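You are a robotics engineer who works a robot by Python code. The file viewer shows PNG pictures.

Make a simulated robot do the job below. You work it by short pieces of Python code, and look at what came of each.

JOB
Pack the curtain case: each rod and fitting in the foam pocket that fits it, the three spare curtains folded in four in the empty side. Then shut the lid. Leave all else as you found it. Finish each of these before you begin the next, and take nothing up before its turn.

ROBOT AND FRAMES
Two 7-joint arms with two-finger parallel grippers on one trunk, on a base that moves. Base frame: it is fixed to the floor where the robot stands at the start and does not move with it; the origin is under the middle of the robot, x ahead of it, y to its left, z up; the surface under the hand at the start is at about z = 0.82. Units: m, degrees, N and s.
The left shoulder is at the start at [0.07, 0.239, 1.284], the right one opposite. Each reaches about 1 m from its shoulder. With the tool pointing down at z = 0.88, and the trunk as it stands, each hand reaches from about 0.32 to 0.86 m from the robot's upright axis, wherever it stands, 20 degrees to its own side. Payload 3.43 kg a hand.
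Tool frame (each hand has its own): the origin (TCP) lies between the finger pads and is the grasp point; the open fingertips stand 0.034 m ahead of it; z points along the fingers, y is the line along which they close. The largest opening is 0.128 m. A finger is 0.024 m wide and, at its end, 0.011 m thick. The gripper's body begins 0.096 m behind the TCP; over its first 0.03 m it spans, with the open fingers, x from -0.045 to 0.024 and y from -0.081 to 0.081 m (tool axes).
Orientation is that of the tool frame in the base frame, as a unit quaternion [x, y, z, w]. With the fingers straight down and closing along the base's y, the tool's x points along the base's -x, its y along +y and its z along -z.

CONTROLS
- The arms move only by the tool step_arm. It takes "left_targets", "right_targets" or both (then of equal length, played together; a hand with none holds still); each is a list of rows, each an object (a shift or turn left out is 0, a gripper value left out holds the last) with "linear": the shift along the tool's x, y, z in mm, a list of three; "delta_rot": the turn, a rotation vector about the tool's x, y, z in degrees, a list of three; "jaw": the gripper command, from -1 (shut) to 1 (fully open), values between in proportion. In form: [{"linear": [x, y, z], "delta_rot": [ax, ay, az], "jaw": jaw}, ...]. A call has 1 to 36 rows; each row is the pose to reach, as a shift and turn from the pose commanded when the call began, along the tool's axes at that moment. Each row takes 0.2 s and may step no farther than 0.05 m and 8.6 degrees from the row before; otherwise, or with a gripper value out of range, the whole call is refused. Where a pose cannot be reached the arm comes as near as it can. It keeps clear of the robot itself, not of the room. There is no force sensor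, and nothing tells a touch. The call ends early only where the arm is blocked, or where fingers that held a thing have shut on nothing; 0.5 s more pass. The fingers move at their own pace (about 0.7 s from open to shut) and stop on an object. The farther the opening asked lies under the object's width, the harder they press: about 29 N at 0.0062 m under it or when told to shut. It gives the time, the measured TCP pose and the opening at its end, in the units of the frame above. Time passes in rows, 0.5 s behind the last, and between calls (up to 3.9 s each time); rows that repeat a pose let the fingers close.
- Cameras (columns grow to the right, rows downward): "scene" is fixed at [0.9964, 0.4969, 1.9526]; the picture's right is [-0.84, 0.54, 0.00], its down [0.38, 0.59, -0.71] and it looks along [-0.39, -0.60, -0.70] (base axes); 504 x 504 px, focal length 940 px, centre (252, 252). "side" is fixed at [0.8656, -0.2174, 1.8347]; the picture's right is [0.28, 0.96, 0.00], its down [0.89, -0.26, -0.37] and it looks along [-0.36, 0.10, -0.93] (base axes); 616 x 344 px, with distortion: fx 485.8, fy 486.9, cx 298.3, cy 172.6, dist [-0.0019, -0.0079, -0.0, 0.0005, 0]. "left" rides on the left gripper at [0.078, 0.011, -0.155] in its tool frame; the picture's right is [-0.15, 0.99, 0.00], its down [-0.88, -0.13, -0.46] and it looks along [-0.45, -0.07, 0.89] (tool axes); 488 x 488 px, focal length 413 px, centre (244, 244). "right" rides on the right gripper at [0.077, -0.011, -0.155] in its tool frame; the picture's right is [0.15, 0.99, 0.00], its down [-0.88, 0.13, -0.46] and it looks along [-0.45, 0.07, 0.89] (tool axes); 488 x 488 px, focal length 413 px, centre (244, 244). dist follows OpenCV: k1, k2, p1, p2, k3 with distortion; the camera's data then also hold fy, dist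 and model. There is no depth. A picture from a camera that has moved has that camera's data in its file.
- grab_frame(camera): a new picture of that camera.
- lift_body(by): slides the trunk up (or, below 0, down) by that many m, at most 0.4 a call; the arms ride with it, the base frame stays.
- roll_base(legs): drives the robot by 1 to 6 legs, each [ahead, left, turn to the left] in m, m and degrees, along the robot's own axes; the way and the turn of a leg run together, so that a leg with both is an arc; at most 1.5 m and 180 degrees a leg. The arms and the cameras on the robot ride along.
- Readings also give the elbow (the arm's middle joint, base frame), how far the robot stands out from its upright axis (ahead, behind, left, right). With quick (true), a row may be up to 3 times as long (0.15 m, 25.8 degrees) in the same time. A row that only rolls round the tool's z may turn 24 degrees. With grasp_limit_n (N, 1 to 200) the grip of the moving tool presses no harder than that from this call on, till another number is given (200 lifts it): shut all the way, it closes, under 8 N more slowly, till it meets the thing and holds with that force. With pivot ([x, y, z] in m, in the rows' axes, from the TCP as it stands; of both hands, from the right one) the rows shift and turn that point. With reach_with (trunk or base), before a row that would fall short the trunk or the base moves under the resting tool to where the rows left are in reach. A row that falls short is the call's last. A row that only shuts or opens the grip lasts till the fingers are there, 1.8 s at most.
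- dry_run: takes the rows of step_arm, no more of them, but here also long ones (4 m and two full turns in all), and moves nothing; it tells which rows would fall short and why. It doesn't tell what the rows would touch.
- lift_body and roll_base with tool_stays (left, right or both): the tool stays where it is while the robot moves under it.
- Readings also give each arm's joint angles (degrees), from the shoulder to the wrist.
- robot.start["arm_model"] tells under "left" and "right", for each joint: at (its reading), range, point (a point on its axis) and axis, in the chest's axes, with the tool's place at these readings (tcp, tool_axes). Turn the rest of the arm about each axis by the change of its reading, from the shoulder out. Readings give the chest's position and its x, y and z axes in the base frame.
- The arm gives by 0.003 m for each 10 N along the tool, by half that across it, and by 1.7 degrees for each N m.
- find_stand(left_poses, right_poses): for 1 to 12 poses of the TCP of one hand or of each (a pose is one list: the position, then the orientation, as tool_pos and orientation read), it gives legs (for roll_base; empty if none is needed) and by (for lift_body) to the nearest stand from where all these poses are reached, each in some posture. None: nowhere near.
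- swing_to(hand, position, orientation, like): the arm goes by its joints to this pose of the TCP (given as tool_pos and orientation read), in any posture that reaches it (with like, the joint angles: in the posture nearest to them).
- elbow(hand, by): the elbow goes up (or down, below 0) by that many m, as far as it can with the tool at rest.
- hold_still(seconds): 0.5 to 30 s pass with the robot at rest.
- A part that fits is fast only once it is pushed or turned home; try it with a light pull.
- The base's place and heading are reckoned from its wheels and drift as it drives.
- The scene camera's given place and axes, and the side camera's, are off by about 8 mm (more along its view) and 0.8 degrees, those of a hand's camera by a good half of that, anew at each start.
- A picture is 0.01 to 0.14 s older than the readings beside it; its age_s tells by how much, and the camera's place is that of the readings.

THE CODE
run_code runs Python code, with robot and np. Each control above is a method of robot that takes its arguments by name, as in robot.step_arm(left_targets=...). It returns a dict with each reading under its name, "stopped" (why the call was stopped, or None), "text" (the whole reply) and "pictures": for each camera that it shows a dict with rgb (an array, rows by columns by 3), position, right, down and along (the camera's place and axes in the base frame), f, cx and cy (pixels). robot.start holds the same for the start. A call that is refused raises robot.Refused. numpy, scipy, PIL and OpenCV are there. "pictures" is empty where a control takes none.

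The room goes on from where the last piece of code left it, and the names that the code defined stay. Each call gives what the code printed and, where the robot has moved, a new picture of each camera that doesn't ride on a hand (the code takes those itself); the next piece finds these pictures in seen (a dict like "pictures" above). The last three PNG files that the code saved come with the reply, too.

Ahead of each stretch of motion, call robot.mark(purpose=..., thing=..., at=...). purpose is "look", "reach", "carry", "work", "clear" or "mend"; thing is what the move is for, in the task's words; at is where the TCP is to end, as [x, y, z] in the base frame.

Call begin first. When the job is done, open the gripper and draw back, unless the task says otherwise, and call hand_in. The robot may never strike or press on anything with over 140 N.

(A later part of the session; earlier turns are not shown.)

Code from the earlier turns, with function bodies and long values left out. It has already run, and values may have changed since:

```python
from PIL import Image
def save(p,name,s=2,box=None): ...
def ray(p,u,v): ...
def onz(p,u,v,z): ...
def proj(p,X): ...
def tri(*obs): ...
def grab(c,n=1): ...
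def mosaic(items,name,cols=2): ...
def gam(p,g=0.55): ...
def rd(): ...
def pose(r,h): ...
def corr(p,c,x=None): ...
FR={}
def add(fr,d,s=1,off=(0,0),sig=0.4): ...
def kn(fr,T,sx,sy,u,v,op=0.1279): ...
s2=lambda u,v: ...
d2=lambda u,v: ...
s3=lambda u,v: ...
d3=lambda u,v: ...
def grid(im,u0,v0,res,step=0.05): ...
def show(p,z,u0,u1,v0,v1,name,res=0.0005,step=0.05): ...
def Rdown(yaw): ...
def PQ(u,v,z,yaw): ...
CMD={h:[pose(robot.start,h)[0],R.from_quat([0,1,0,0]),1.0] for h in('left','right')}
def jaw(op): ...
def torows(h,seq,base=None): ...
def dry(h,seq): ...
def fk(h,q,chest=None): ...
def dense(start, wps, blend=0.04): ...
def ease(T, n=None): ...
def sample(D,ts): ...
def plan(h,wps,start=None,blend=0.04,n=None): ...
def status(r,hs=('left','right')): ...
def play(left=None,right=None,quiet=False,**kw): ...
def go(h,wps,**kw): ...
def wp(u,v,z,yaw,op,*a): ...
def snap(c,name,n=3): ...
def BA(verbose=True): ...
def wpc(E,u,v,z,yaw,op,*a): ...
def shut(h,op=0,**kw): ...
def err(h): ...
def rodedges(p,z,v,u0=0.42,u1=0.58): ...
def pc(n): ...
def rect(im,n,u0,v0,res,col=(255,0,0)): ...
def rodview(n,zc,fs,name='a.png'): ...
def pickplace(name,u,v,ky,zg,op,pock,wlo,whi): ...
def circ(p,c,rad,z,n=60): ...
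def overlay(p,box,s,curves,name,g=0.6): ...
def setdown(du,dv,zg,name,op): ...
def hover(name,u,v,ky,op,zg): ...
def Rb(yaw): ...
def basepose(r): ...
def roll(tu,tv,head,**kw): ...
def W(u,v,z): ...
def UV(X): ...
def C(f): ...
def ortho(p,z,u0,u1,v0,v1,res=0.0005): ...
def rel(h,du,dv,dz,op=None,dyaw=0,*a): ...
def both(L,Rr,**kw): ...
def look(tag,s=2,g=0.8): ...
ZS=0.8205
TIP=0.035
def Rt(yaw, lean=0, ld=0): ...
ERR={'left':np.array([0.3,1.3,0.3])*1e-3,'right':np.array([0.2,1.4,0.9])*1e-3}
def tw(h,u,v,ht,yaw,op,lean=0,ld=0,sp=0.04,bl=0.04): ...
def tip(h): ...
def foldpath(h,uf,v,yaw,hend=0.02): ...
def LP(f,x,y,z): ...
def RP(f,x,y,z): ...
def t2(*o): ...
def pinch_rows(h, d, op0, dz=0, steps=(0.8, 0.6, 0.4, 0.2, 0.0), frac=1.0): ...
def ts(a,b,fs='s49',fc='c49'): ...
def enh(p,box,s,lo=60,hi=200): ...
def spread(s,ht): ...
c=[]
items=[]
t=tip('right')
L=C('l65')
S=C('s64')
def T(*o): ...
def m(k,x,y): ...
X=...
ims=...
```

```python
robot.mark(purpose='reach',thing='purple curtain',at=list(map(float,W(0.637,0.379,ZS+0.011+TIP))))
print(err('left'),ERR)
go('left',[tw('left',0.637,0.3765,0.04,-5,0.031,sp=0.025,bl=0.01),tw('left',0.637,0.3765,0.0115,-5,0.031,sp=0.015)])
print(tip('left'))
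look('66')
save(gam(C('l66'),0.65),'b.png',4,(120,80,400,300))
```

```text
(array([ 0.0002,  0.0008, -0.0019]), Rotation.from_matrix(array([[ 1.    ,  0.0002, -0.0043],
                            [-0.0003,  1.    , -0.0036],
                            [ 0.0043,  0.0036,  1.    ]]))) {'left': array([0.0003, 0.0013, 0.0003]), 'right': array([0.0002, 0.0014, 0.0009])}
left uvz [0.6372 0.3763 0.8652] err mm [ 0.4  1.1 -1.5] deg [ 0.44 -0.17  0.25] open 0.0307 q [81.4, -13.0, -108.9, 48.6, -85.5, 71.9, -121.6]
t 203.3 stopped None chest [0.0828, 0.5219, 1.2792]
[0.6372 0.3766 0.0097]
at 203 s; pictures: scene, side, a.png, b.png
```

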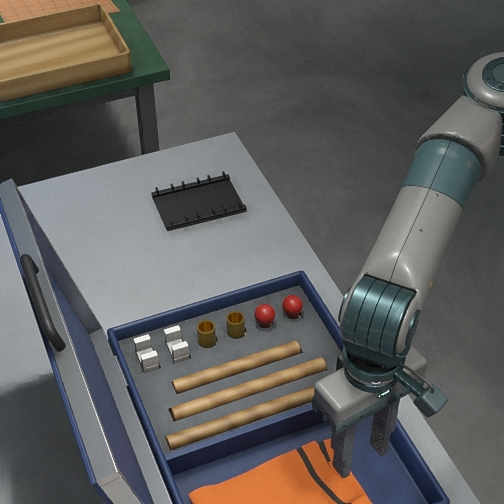

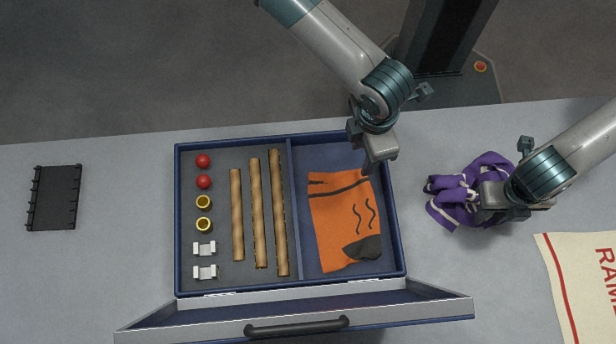

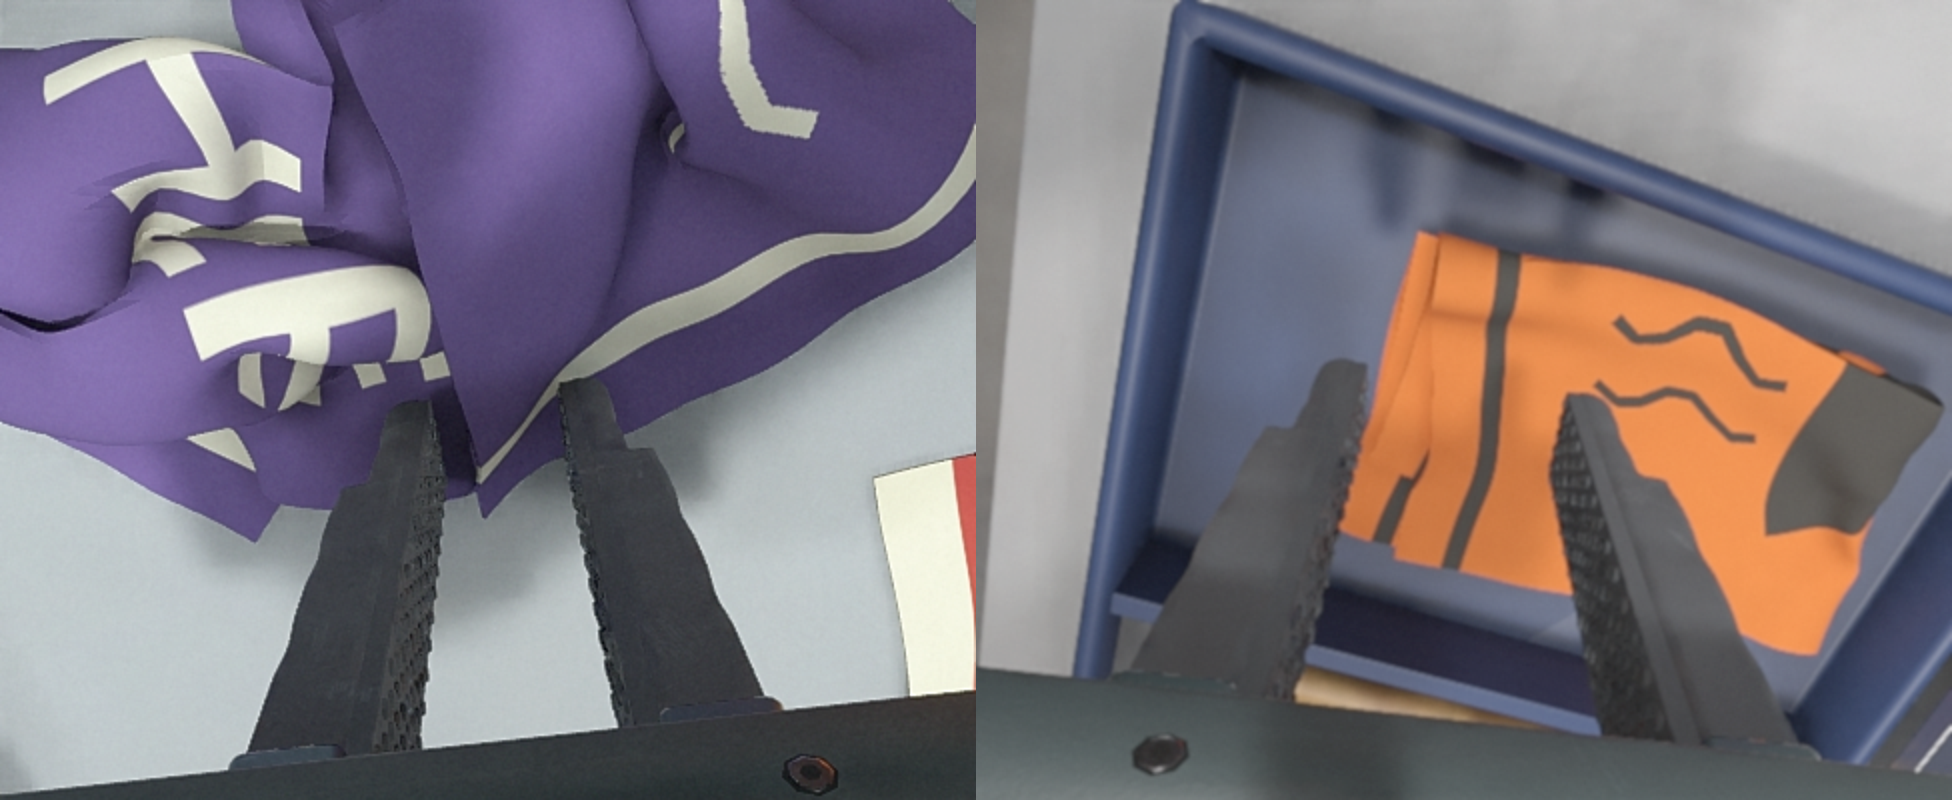

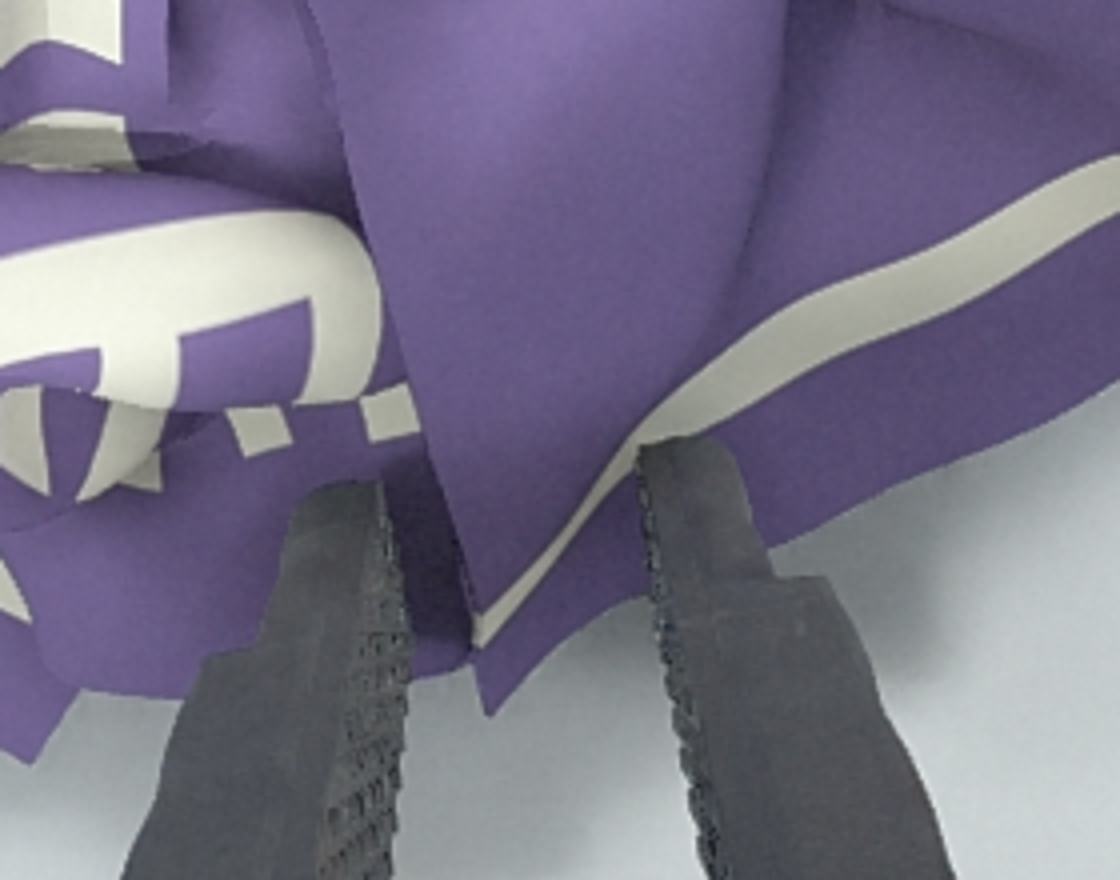

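```python
play(left=[rel('left',0,0.002,0.0005,0.018),rel('left',0,0.003,0.001,0.004),rel('left',0,0.003,0.001,0),rel('left',0,0.003,0.001,0)])
robot.mark(purpose='work',thing='purple curtain',at=list(map(float,W(0.61,0.47,ZS+0.11+TIP))))
both([tw('left',0.632,0.395,0.06,0,0,3,90,sp=0.025,bl=0.03),tw('left',0.61,0.47,0.11,20,0,14,90,sp=0.03)],
     [tw('right',0.62,0.235,0.10,-75,0.046,sp=0.03)])
look('67')
save(gam(C('s67'),0.7),'b.png',5,(380,100,616,280))
```

```text
left uvz [0.6368 0.3793 0.8662] err mm [ 0.1  1.1 -1.5] deg [ 0.48  0.17 -0.09] open 0.0026 q [81.5, -12.5, -108.8, 49.3, -85.4, 72.0, -121.9]
t 204.8 stopped None chest [0.0828, 0.5219, 1.2792]
left uvz [0.6098 0.4778 0.9632] err mm [-0.   0.7 -1. ] deg [ 0.39  0.27 -0.13] open 0.0026 q [91.0, 12.8, -104.7, 86.0, -83.6, 62.5, -88.2]
right uvz [0.6204 0.2347 0.9562] err mm [0.5 1.  1.6] deg [-0.24 -0.09  0.01] open 0.0473 q [91.4, 45.0, -105.1, 93.8, -90.5, 75.7, -56.9]
t 206.9 stopped None chest [0.0837, 0.523, 1.2789]
at 207 s; pictures: scene, side, a.png, b.png
```

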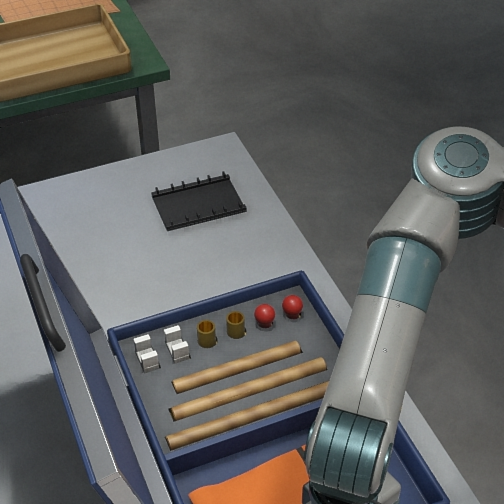

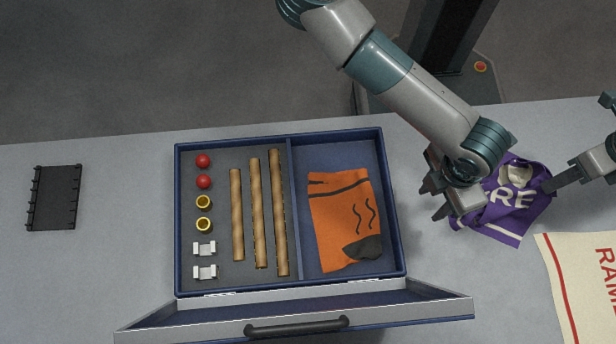

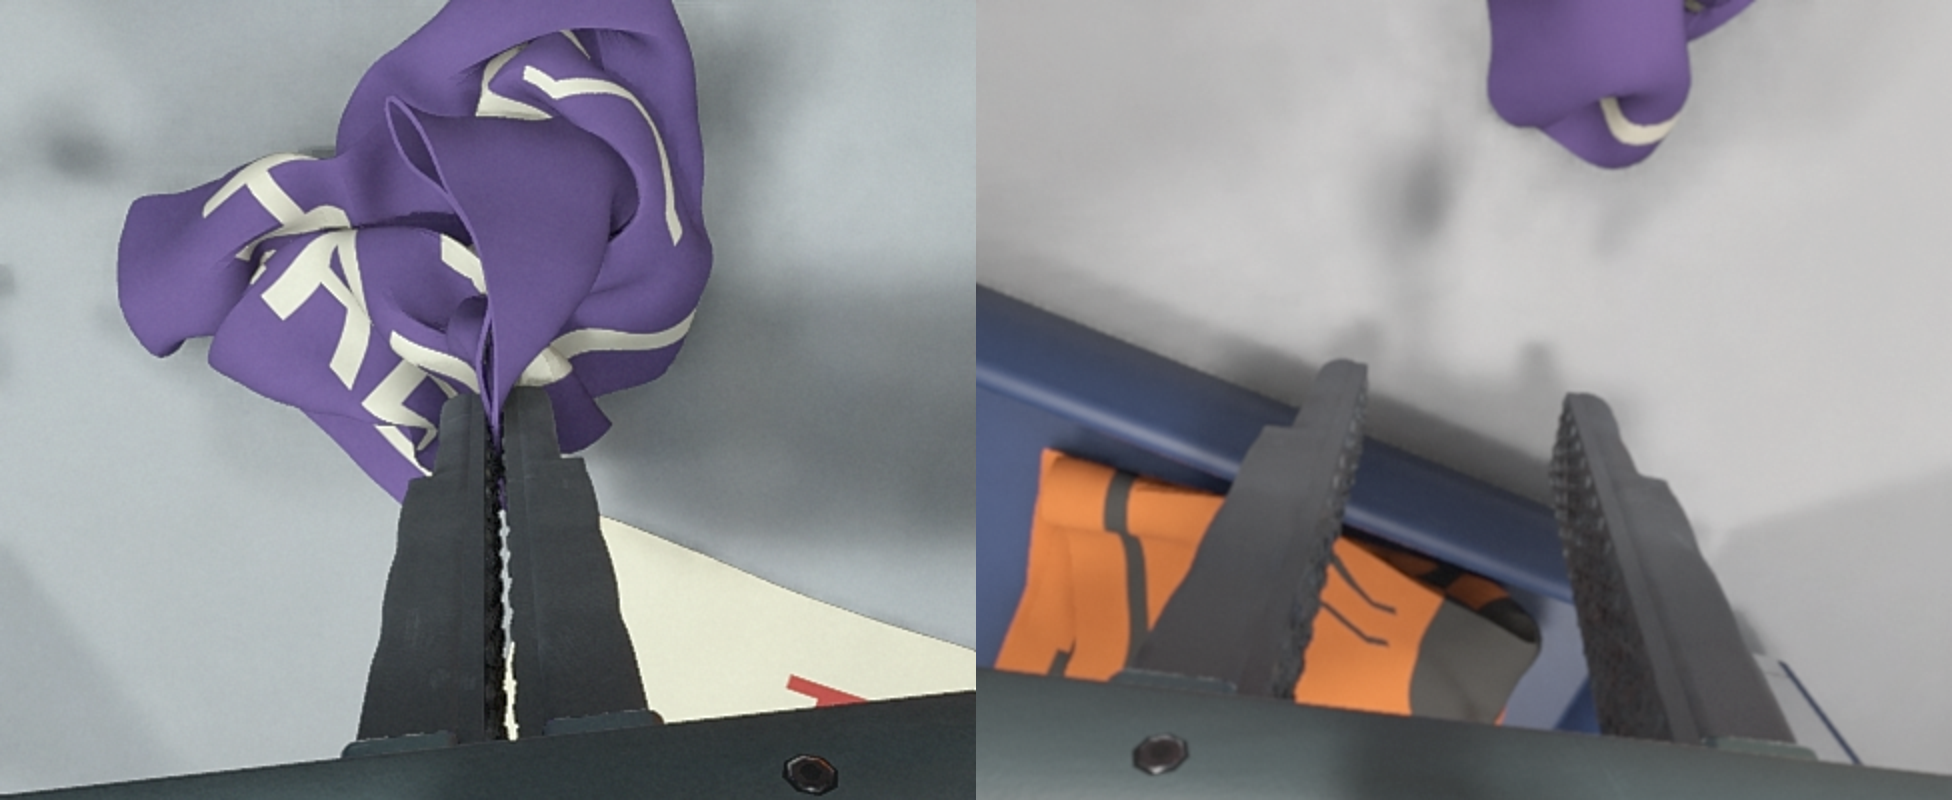

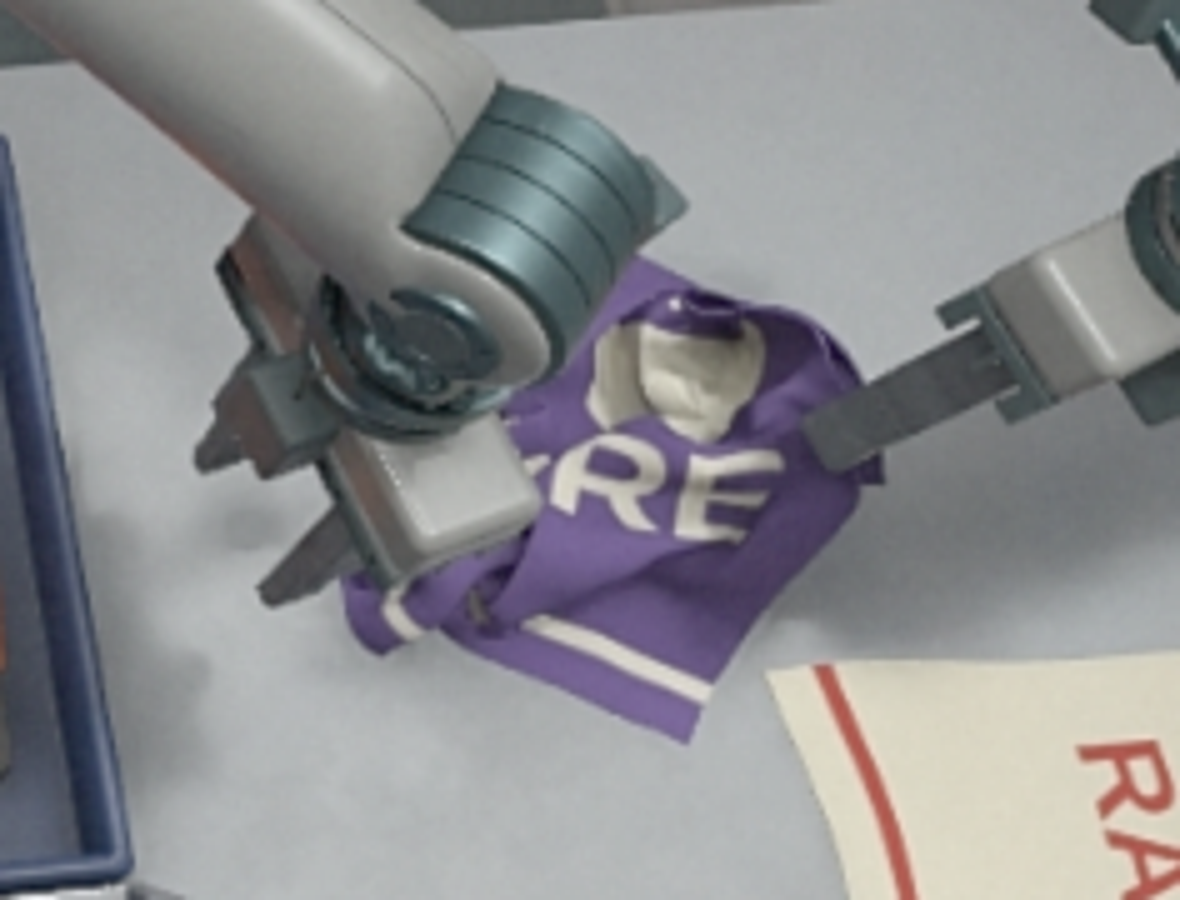

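```python
S=C('s67');L=C('l67')
def SP(x,y,h=0.001,S=S): return UV(onz(S,380+x/5,100+y/5,ZS+h))[:2].round(4)
A=SP(690,742);print('A',A,'short',SP(570,690),SP(455,638),'long',SP(712,685),SP(735,645),SP(790,575,0.04))
show(gam(S,0.7),ZS+0.001,0.56,0.76,0.28,0.56,'a.png',0.0003,0.02)
def hull(p,r,op=0.0):
    P=[];
    def box(x0,x1,y0,y1,z0,z1,n=7):
        g=np.stack(np.meshgrid(np.linspace(x0,x1,n),np.linspace(y0,y1,n+4),np.linspace(z0,z1,n)),-1).reshape(-1,3);P.append(np.c_[g,np.zeros(len(g))])
    box(-.012,.012,-op/2-.015,op/2+.015,-.096,.034);box(-.045,.03,-.081,.081,-.17,-.096)
    P.append(np.array([[.078,0,-.168,.035]]+[[0,0,z,.055] for z in np.linspace(-.18,-.31,8)]))
    P=np.vstack(P);return r.apply(P[:,:3])+p,P[:,3]
from scipy.spatial.distance import cdist
def gap(a,b,opa=0,opb=0.046):
    Pa,ra=hull(a[0],a[1],opa);Pb,rb=hull(b[0],b[1],opb);return (cdist(Pa,Pb)-ra[:,None]-rb[None]).min().round(3)
s=SP(570,690)-A;s/=np.linalg.norm(s);n=np.array([s[1],-s[0]]);n*=np.sign(-n[0]);print(s,n,np.degrees(np.arctan2(-s[1],-s[0]))-90)
c=A+0.016*n+0.018*s;yw=np.degrees(np.arctan2(-s[1],-s[0]))-90;print(c)
for ry in (yw,yw-180):
  for ht in (0.11,0.06):
    for (y,ln,ld) in [(20,14,90),(20,30,130),(20,35,150),(20,40,110),(50,35,130),(0,35,130)]:
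        print(round(ry),ht,y,ln,ld,[gap(tw('left',0.61,0.47,ht,y,0,ln,ld),tw('right',c[0],c[1],hh,ry,0.046)) for hh in (0,0.05)])
```

```text
A [0.7067 0.433 ] short [0.6798 0.3875] [0.6527 0.3435] long [0.6834 0.4488] [0.6671 0.4633] [0.6482 0.4745]
[-0.5089 -0.8608] [-0.8608  0.5089] -30.591952669165792
[0.6838 0.4256]
-31 0.11 20 14 90 [np.float64(-0.037), np.float64(-0.034)]
-31 0.11 20 30 130 [np.float64(0.002), np.float64(-0.02)]
-31 0.11 20 35 150 [np.float64(0.006), np.float64(-0.013)]
-31 0.11 20 40 110 [np.float64(0.015), np.float64(-0.004)]
-31 0.11 50 35 130 [np.float64(0.009), np.float64(-0.015)]
-31 0.11 0 35 130 [np.float64(0.006), np.float64(-0.012)]
-31 0.06 20 14 90 [np.float64(-0.034), np.float64(-0.031)]
-31 0.06 20 30 130 [np.float64(-0.02), np.float64(-0.018)]
-31 0.06 20 35 150 [np.float64(-0.013), np.float64(-0.004)]
-31 0.06 20 40 110 [np.float64(-0.004), np.float64(0.013)]
-31 0.06 50 35 130 [np.float64(-0.015), np.float64(-0.0)]
-31 0.06 0 35 130 [np.float64(-0.012), np.float64(-0.002)]
-211 0.11 20 14 90 [np.float64(-0.037), np.float64(-0.034)]
-211 0.11 20 30 130 [np.float64(0.014), np.float64(0.014)]
-211 0.11 20 35 150 [np.float64(0.027), np.float64(0.033)]
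-211 0.11 20 40 110 [np.float64(0.027), np.float64(0.031)]
-211 0.11 50 35 130 [np.float64(0.03), np.float64(0.038)]
-211 0.11 0 35 130 [np.float64(0.029), np.float64(0.039)]
-211 0.06 20 14 90 [np.float64(-0.034), np.float64(-0.023)]
-211 0.06 20 30 130 [np.float64(0.014), np.float64(0.024)]
-211 0.06 20 35 150 [np.float64(0.033), np.float64(0.042)]
-211 0.06 20 40 110 [np.float64(0.031), np.float64(0.03)]
-211 0.06 50 35 130 [np.float64(0.038), np.float64(0.037)]
-211 0.06 0 35 130 [np.float64(0.039), np.float64(0.048)]
at 207 s; pictures: a.png
```

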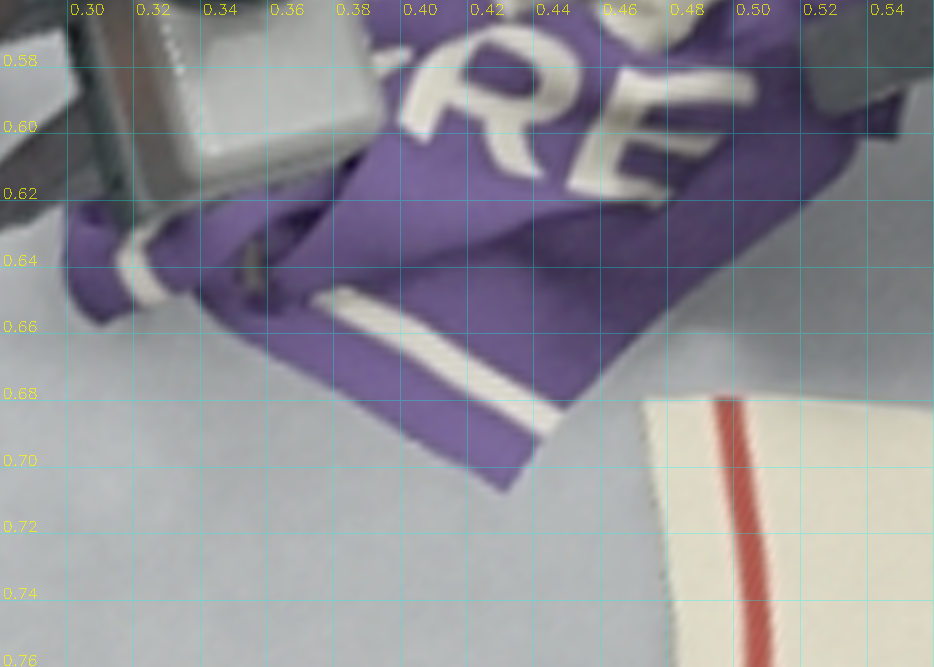

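```python
for ry in (yw,yw-180):
    for (y,ln,ld) in [(20,14,90),(20,20,130),(20,30,130),(40,25,130),(40,30,120),(60,30,130)]:
        print(round(ry),y,ln,ld,[float(gap(tw('left',0.588,0.512,0.06,y,0,ln,ld),tw('right',c[0],c[1],hh,ry,0.046))) for hh in (0,0.03,0.06)])
Lw=[tw('left',0.588,0.512,0.06,40,0,28,125,sp=0.02)]
Rw=[tw('right',0.66,0.31,0.095,-150,0.046,sp=0.04,bl=0.05),tw('right',c[0]+0.004,c[1]-0.004,0.045,yw-180,0.046,sp=0.03)]
DL,DR=dense(CMD['left'],Lw),dense(CMD['right'],Rw);n_=int(np.ceil(max(DL[3][-1],DR[3][-1])+1))
sl,sr=sample(DL,ease(DL[3][-1],n_)),sample(DR,ease(DR[3][-1],n_))
print([float(gap(a,b)) for a,b in zip(sl,sr)])
print(robot.dry_run(left_targets=torows('left',sl+[sl[-1]]),right_targets=torows('right',sr+[tw('right',c[0],c[1],0,yw-180,0.046)[:3]]))['text'])
```

```text
-31 20 14 90 [-0.028, -0.024, -0.017]
-31 20 20 130 [-0.012, -0.01, -0.0]
-31 20 30 130 [0.013, 0.013, 0.026]
-31 40 25 130 [0.003, 0.006, 0.019]
-31 40 30 120 [0.015, 0.017, 0.031]
-31 60 30 130 [0.013, 0.013, 0.027]
-211 20 14 90 [0.01, 0.01, 0.009]
-211 20 20 130 [0.032, 0.037, 0.038]
-211 20 30 130 [0.059, 0.062, 0.064]
-211 40 25 130 [0.05, 0.05, 0.05]
-211 40 30 120 [0.056, 0.056, 0.056]
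-211 60 30 130 [0.065, 0.068, 0.071]
[0.078, 0.074, 0.075, 0.081, 0.088, 0.096, 0.086, 0.078, 0.076, 0.079, 0.072, 0.059, 0.051, 0.046, 0.045, 0.047, 0.054, 0.06]
every row is in reach
at 207 s; pictures: scene, side
```

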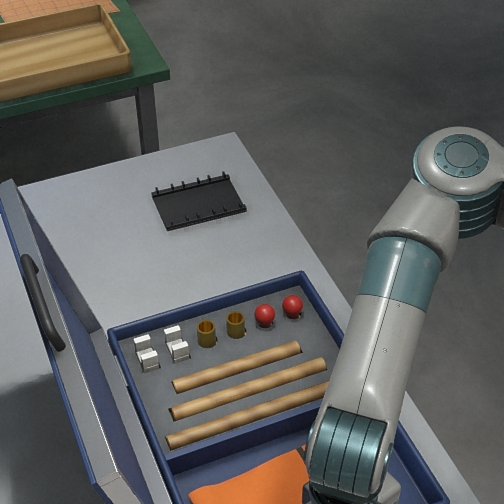

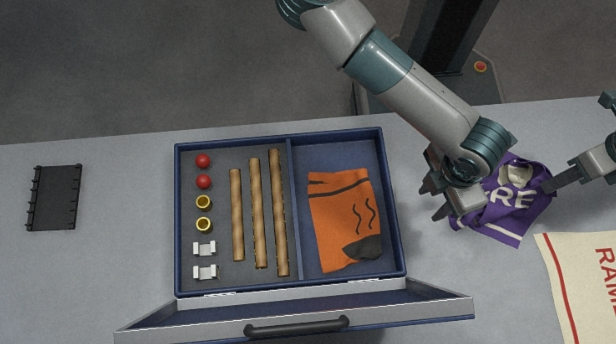

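```python
robot.mark(purpose='reach',thing='purple curtain',at=list(map(float,W(c[0],c[1],ZS+TIP))))
play(left=sl,right=sr)
look('68')
show(gam(C('r68'),0.7),ZS+0.001,0.58,0.76,0.32,0.56,'b.png',0.00025,0.02)
```

```text
left uvz [0.5785 0.525  0.9107] err mm [ 0.2  0.8 -0.4] deg [0.14 0.09 0.04] open 0.0029 q [84.7, 25.3, -108.4, 108.0, -120.3, 49.2, -44.5]
right uvz [0.6874 0.422  0.9021] err mm [-0.1  1.8  2.5] deg [-0.33 -0.24  0.3 ] open 0.0473 q [85.7, 19.1, -105.2, 72.6, -89.6, 72.9, 83.6]
t 212.2 stopped None chest [0.0841, 0.5248, 1.2793]
at 212 s; pictures: scene, side, a.png, b.png
```

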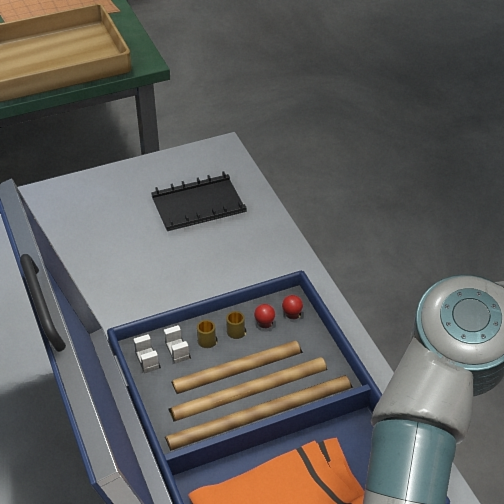

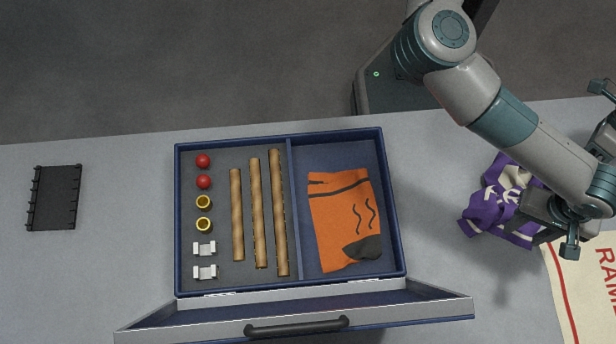

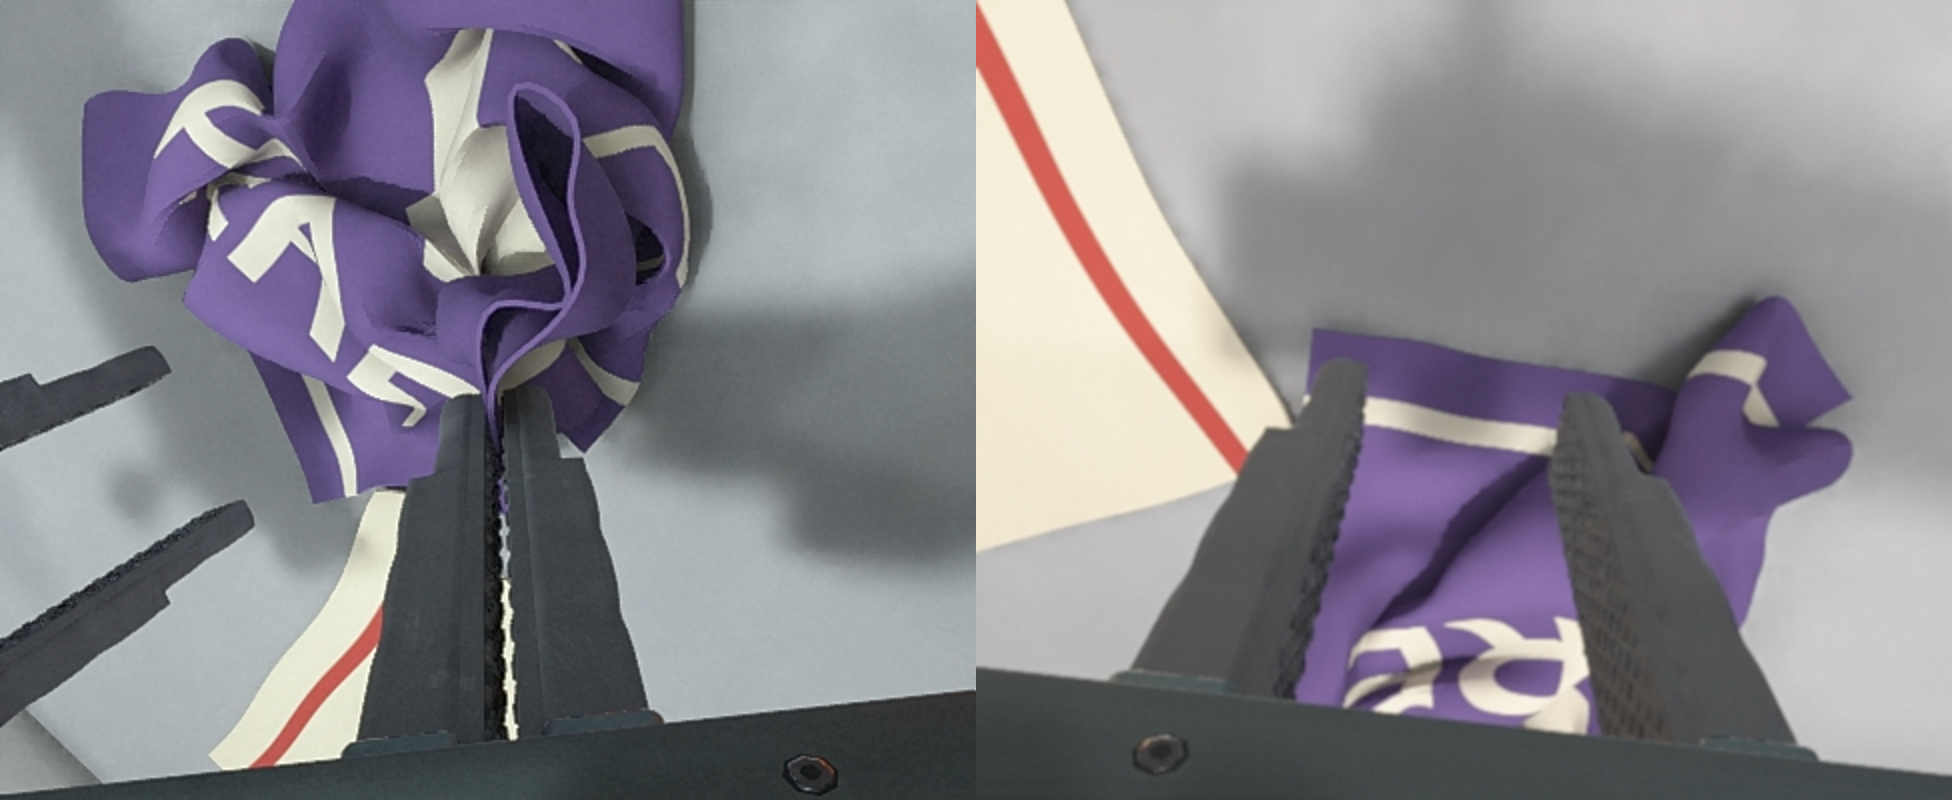

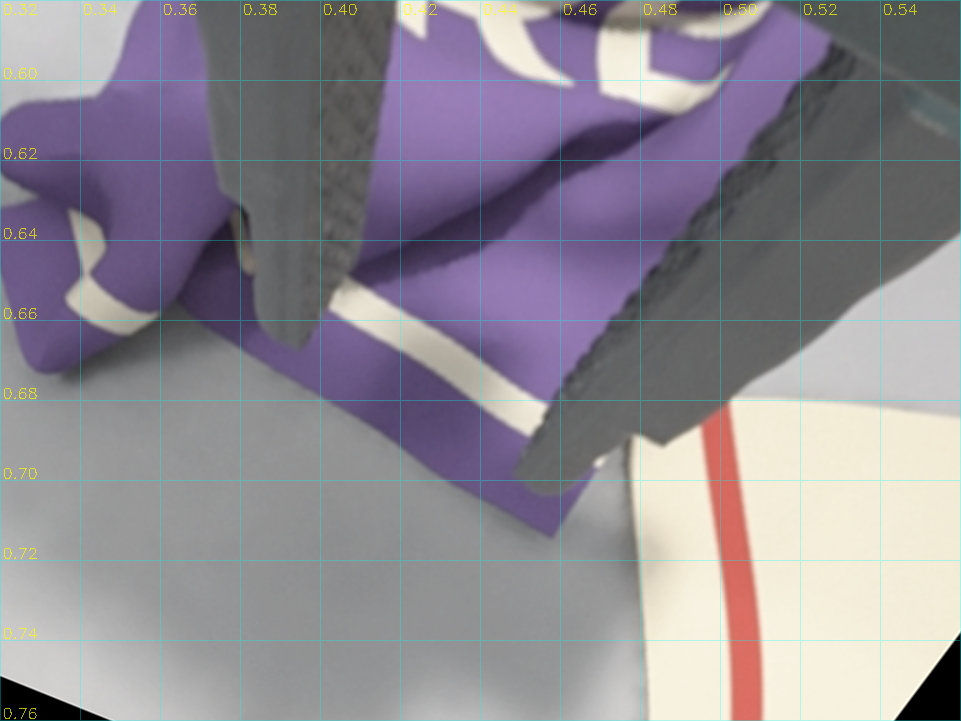

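```python
print(T((C('l68'),313/2,502/2),(C('r68'),(1313-976)/2,328/2)))
robot.mark(purpose='reach',thing='purple curtain',at=list(map(float,W(0.63,0.46,ZS+TIP))))
both([tw('left',0.520,0.530,0.055,40,0,28,125,sp=0.02)],[tw('right',0.632,0.455,0.04,yw-180,0.046,sp=0.02)])
look('69')
show(gam(C('r69'),0.7),ZS+0.001,0.54,0.72,0.34,0.58,'b.png',0.00025,0.02)
```

```text
(array([0.7151, 0.4568, 0.0035]), [0.0006, 0.0006])
left uvz [0.5105 0.5433 0.9055] err mm [ 0.2  1.2 -0.6] deg [ 0.16 -0.02  0.07] open 0.0029 q [81.6, 29.3, -108.0, 120.4, -129.9, 55.2, -35.2]
right uvz [0.632  0.4554 0.8965] err mm [0.3 1.8 1.9] deg [-0.33 -0.24  0.3 ] open 0.0473 q [85.8, 19.7, -106.2, 84.4, -93.0, 72.1, 95.4]
t 213.6 stopped None chest [0.0838, 0.5252, 1.2793]
at 214 s; pictures: scene, side, a.png, b.png
```

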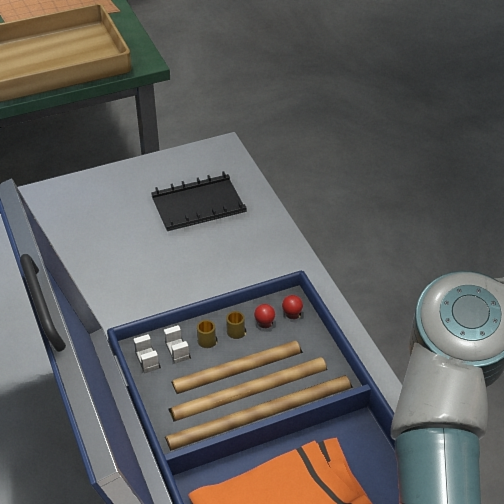

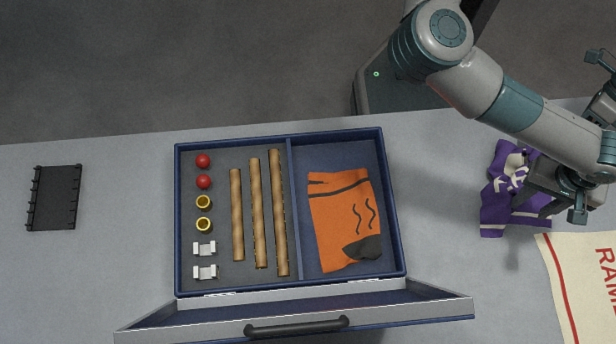

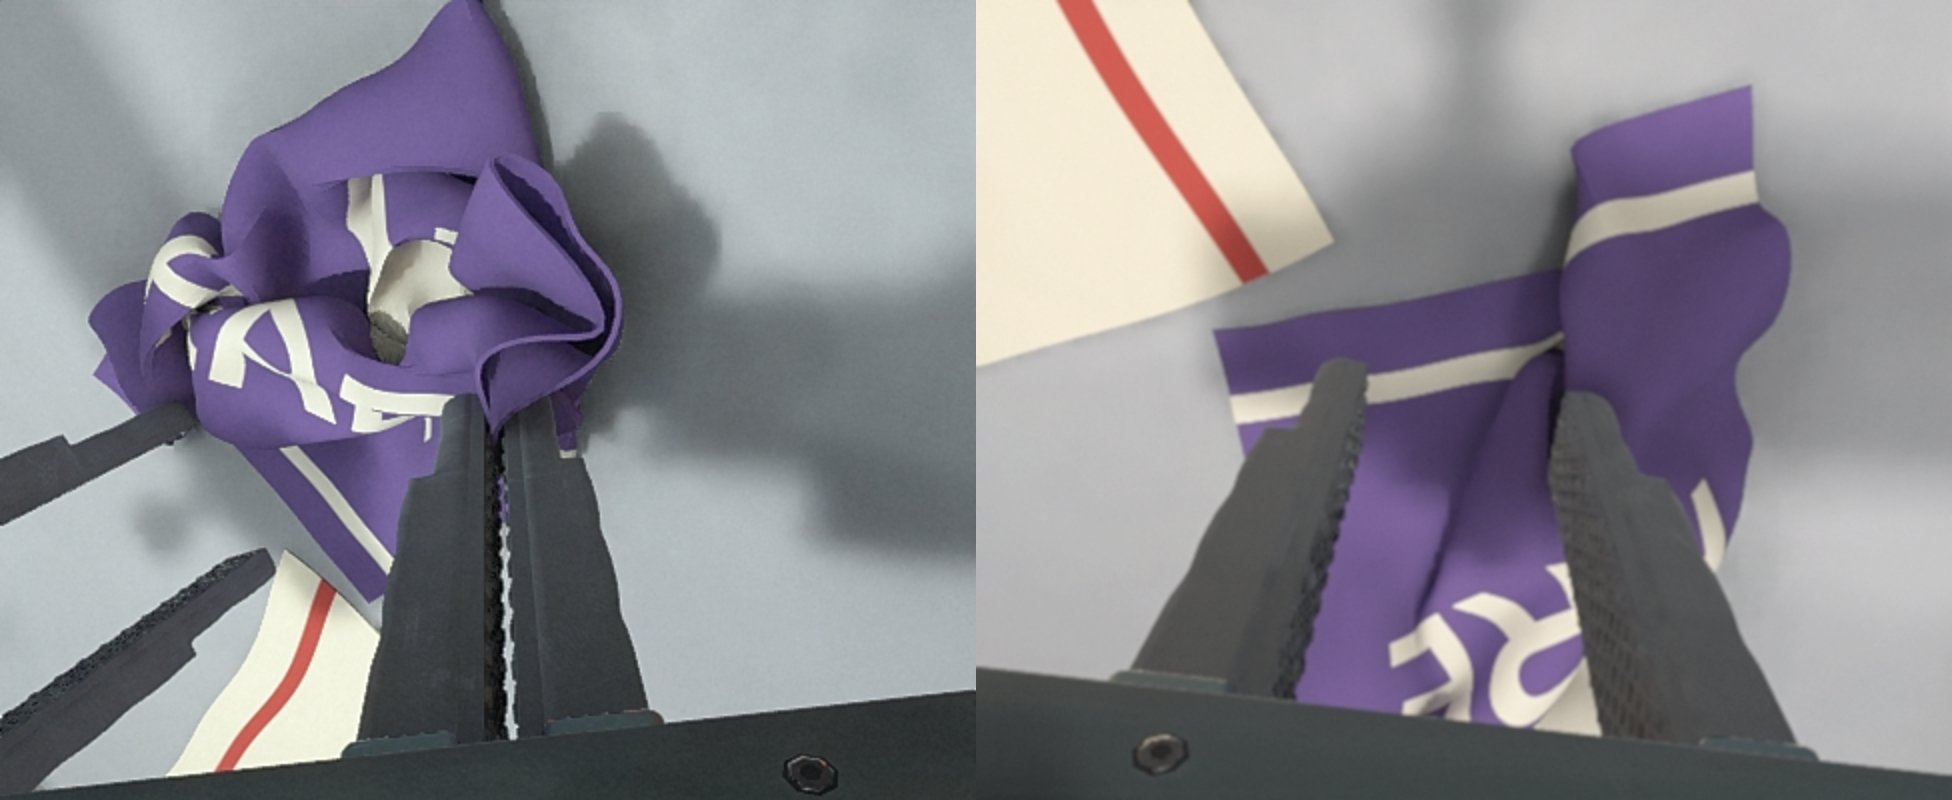

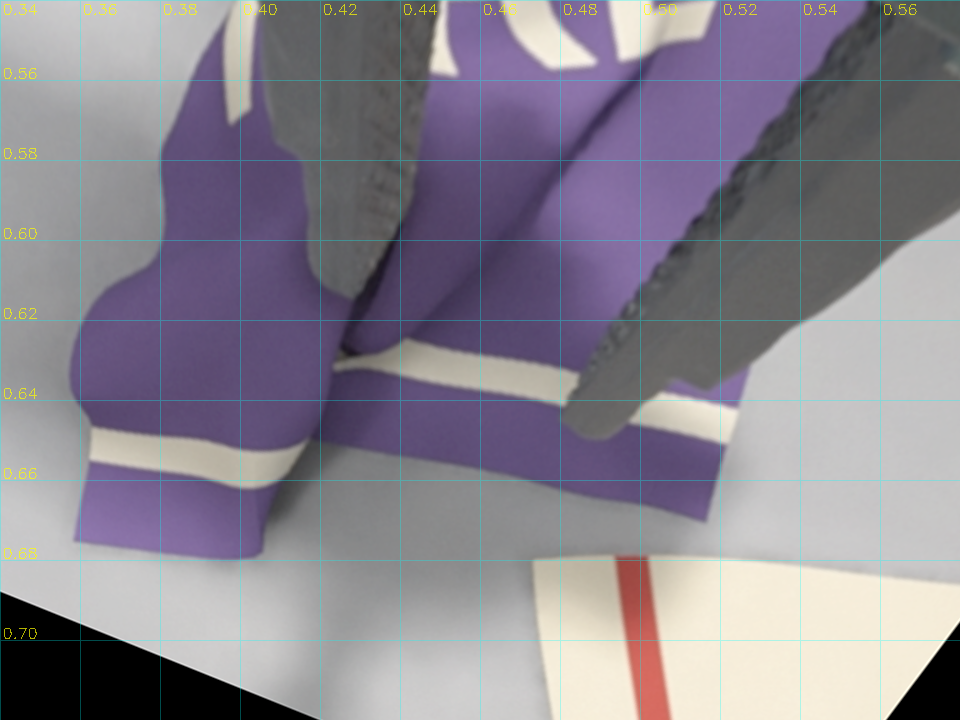

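```python
a3,e=T((C('l69'),370/2,602/2),(C('r69'),(1214-976)/2,330/2));print(a3,e)
A=a3[:2];s=np.array([-0.21,-0.978]);n=np.array([-0.978,0.21])
c=A+0.016*n+0.0175*s;print(c,gap(CMD['left'],tw('right',c[0],c[1],0,-192,0.046)))
robot.mark(purpose='reach',thing='purple curtain',at=list(map(float,W(c[0],c[1],ZS+TIP))))
go('right',[tw('right',c[0],c[1],0.03,-192,0.046,sp=0.025,bl=0.012),tw('right',c[0],c[1],-0.0025,-192,0.046,sp=0.014)])
print(tip('right'))
look('70')
```

```text
[ 0.6701  0.5173 -0.0019] [0.0, 0.0]
[0.6508 0.5035] 0.044
right uvz [0.6511 0.5039 0.8558] err mm [0.5 1.7 3.7] deg [ 0.09 -0.13  0.05] open 0.0473 q [81.6, 11.9, -106.1, 73.1, -93.3, 70.4, 74.2]
t 215.2 stopped None chest [0.0841, 0.5255, 1.2793]
[0.6511 0.504  0.0003]
at 215 s; pictures: scene, side, a.png
```

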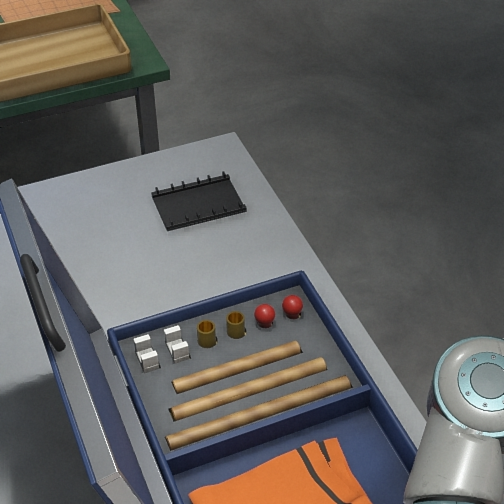

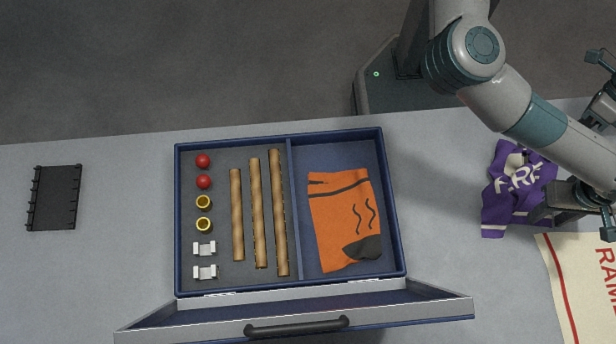

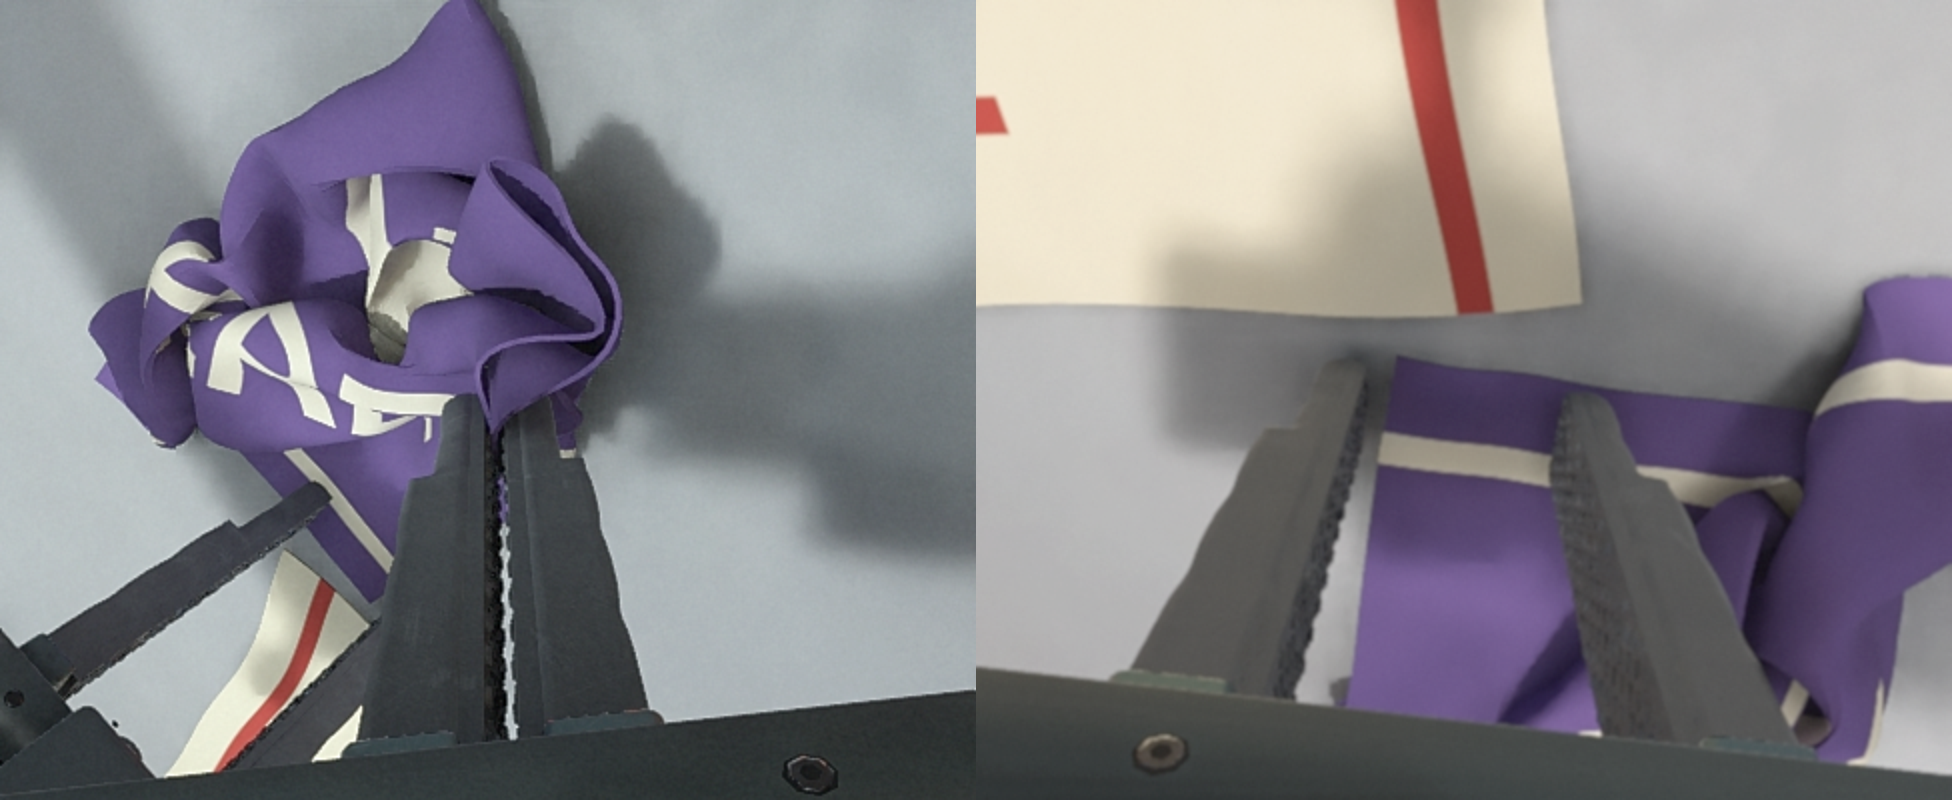

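```python
play(right=pinch_rows('right',s,0.046))
robot.mark(purpose='mend',thing='purple curtain',at=list(map(float,W(0.49,0.57,ZS+0.10+TIP))))
go('right',[rel('right',-0.003,0,0.014,None,0,0.012)])
look('71')
```

```text
right uvz [0.6473 0.4853 0.8558] err mm [1.  2.1 3.7] deg [-0.07 -0.34  0.05] open 0.0026 q [81.8, 14.4, -106.4, 75.7, -93.9, 70.0, 74.4]
t 221.8 stopped None chest [0.0836, 0.5256, 1.2793]
right uvz [0.6438 0.4847 0.8678] err mm [0.4 1.7 1.7] deg [-0.04 -0.22  0.05] open 0.0026 q [82.9, 15.0, -106.1, 77.6, -93.6, 70.9, 75.5]
t 222.9 stopped None chest [0.0841, 0.5253, 1.2793]
at 223 s; pictures: scene, side, a.png
```

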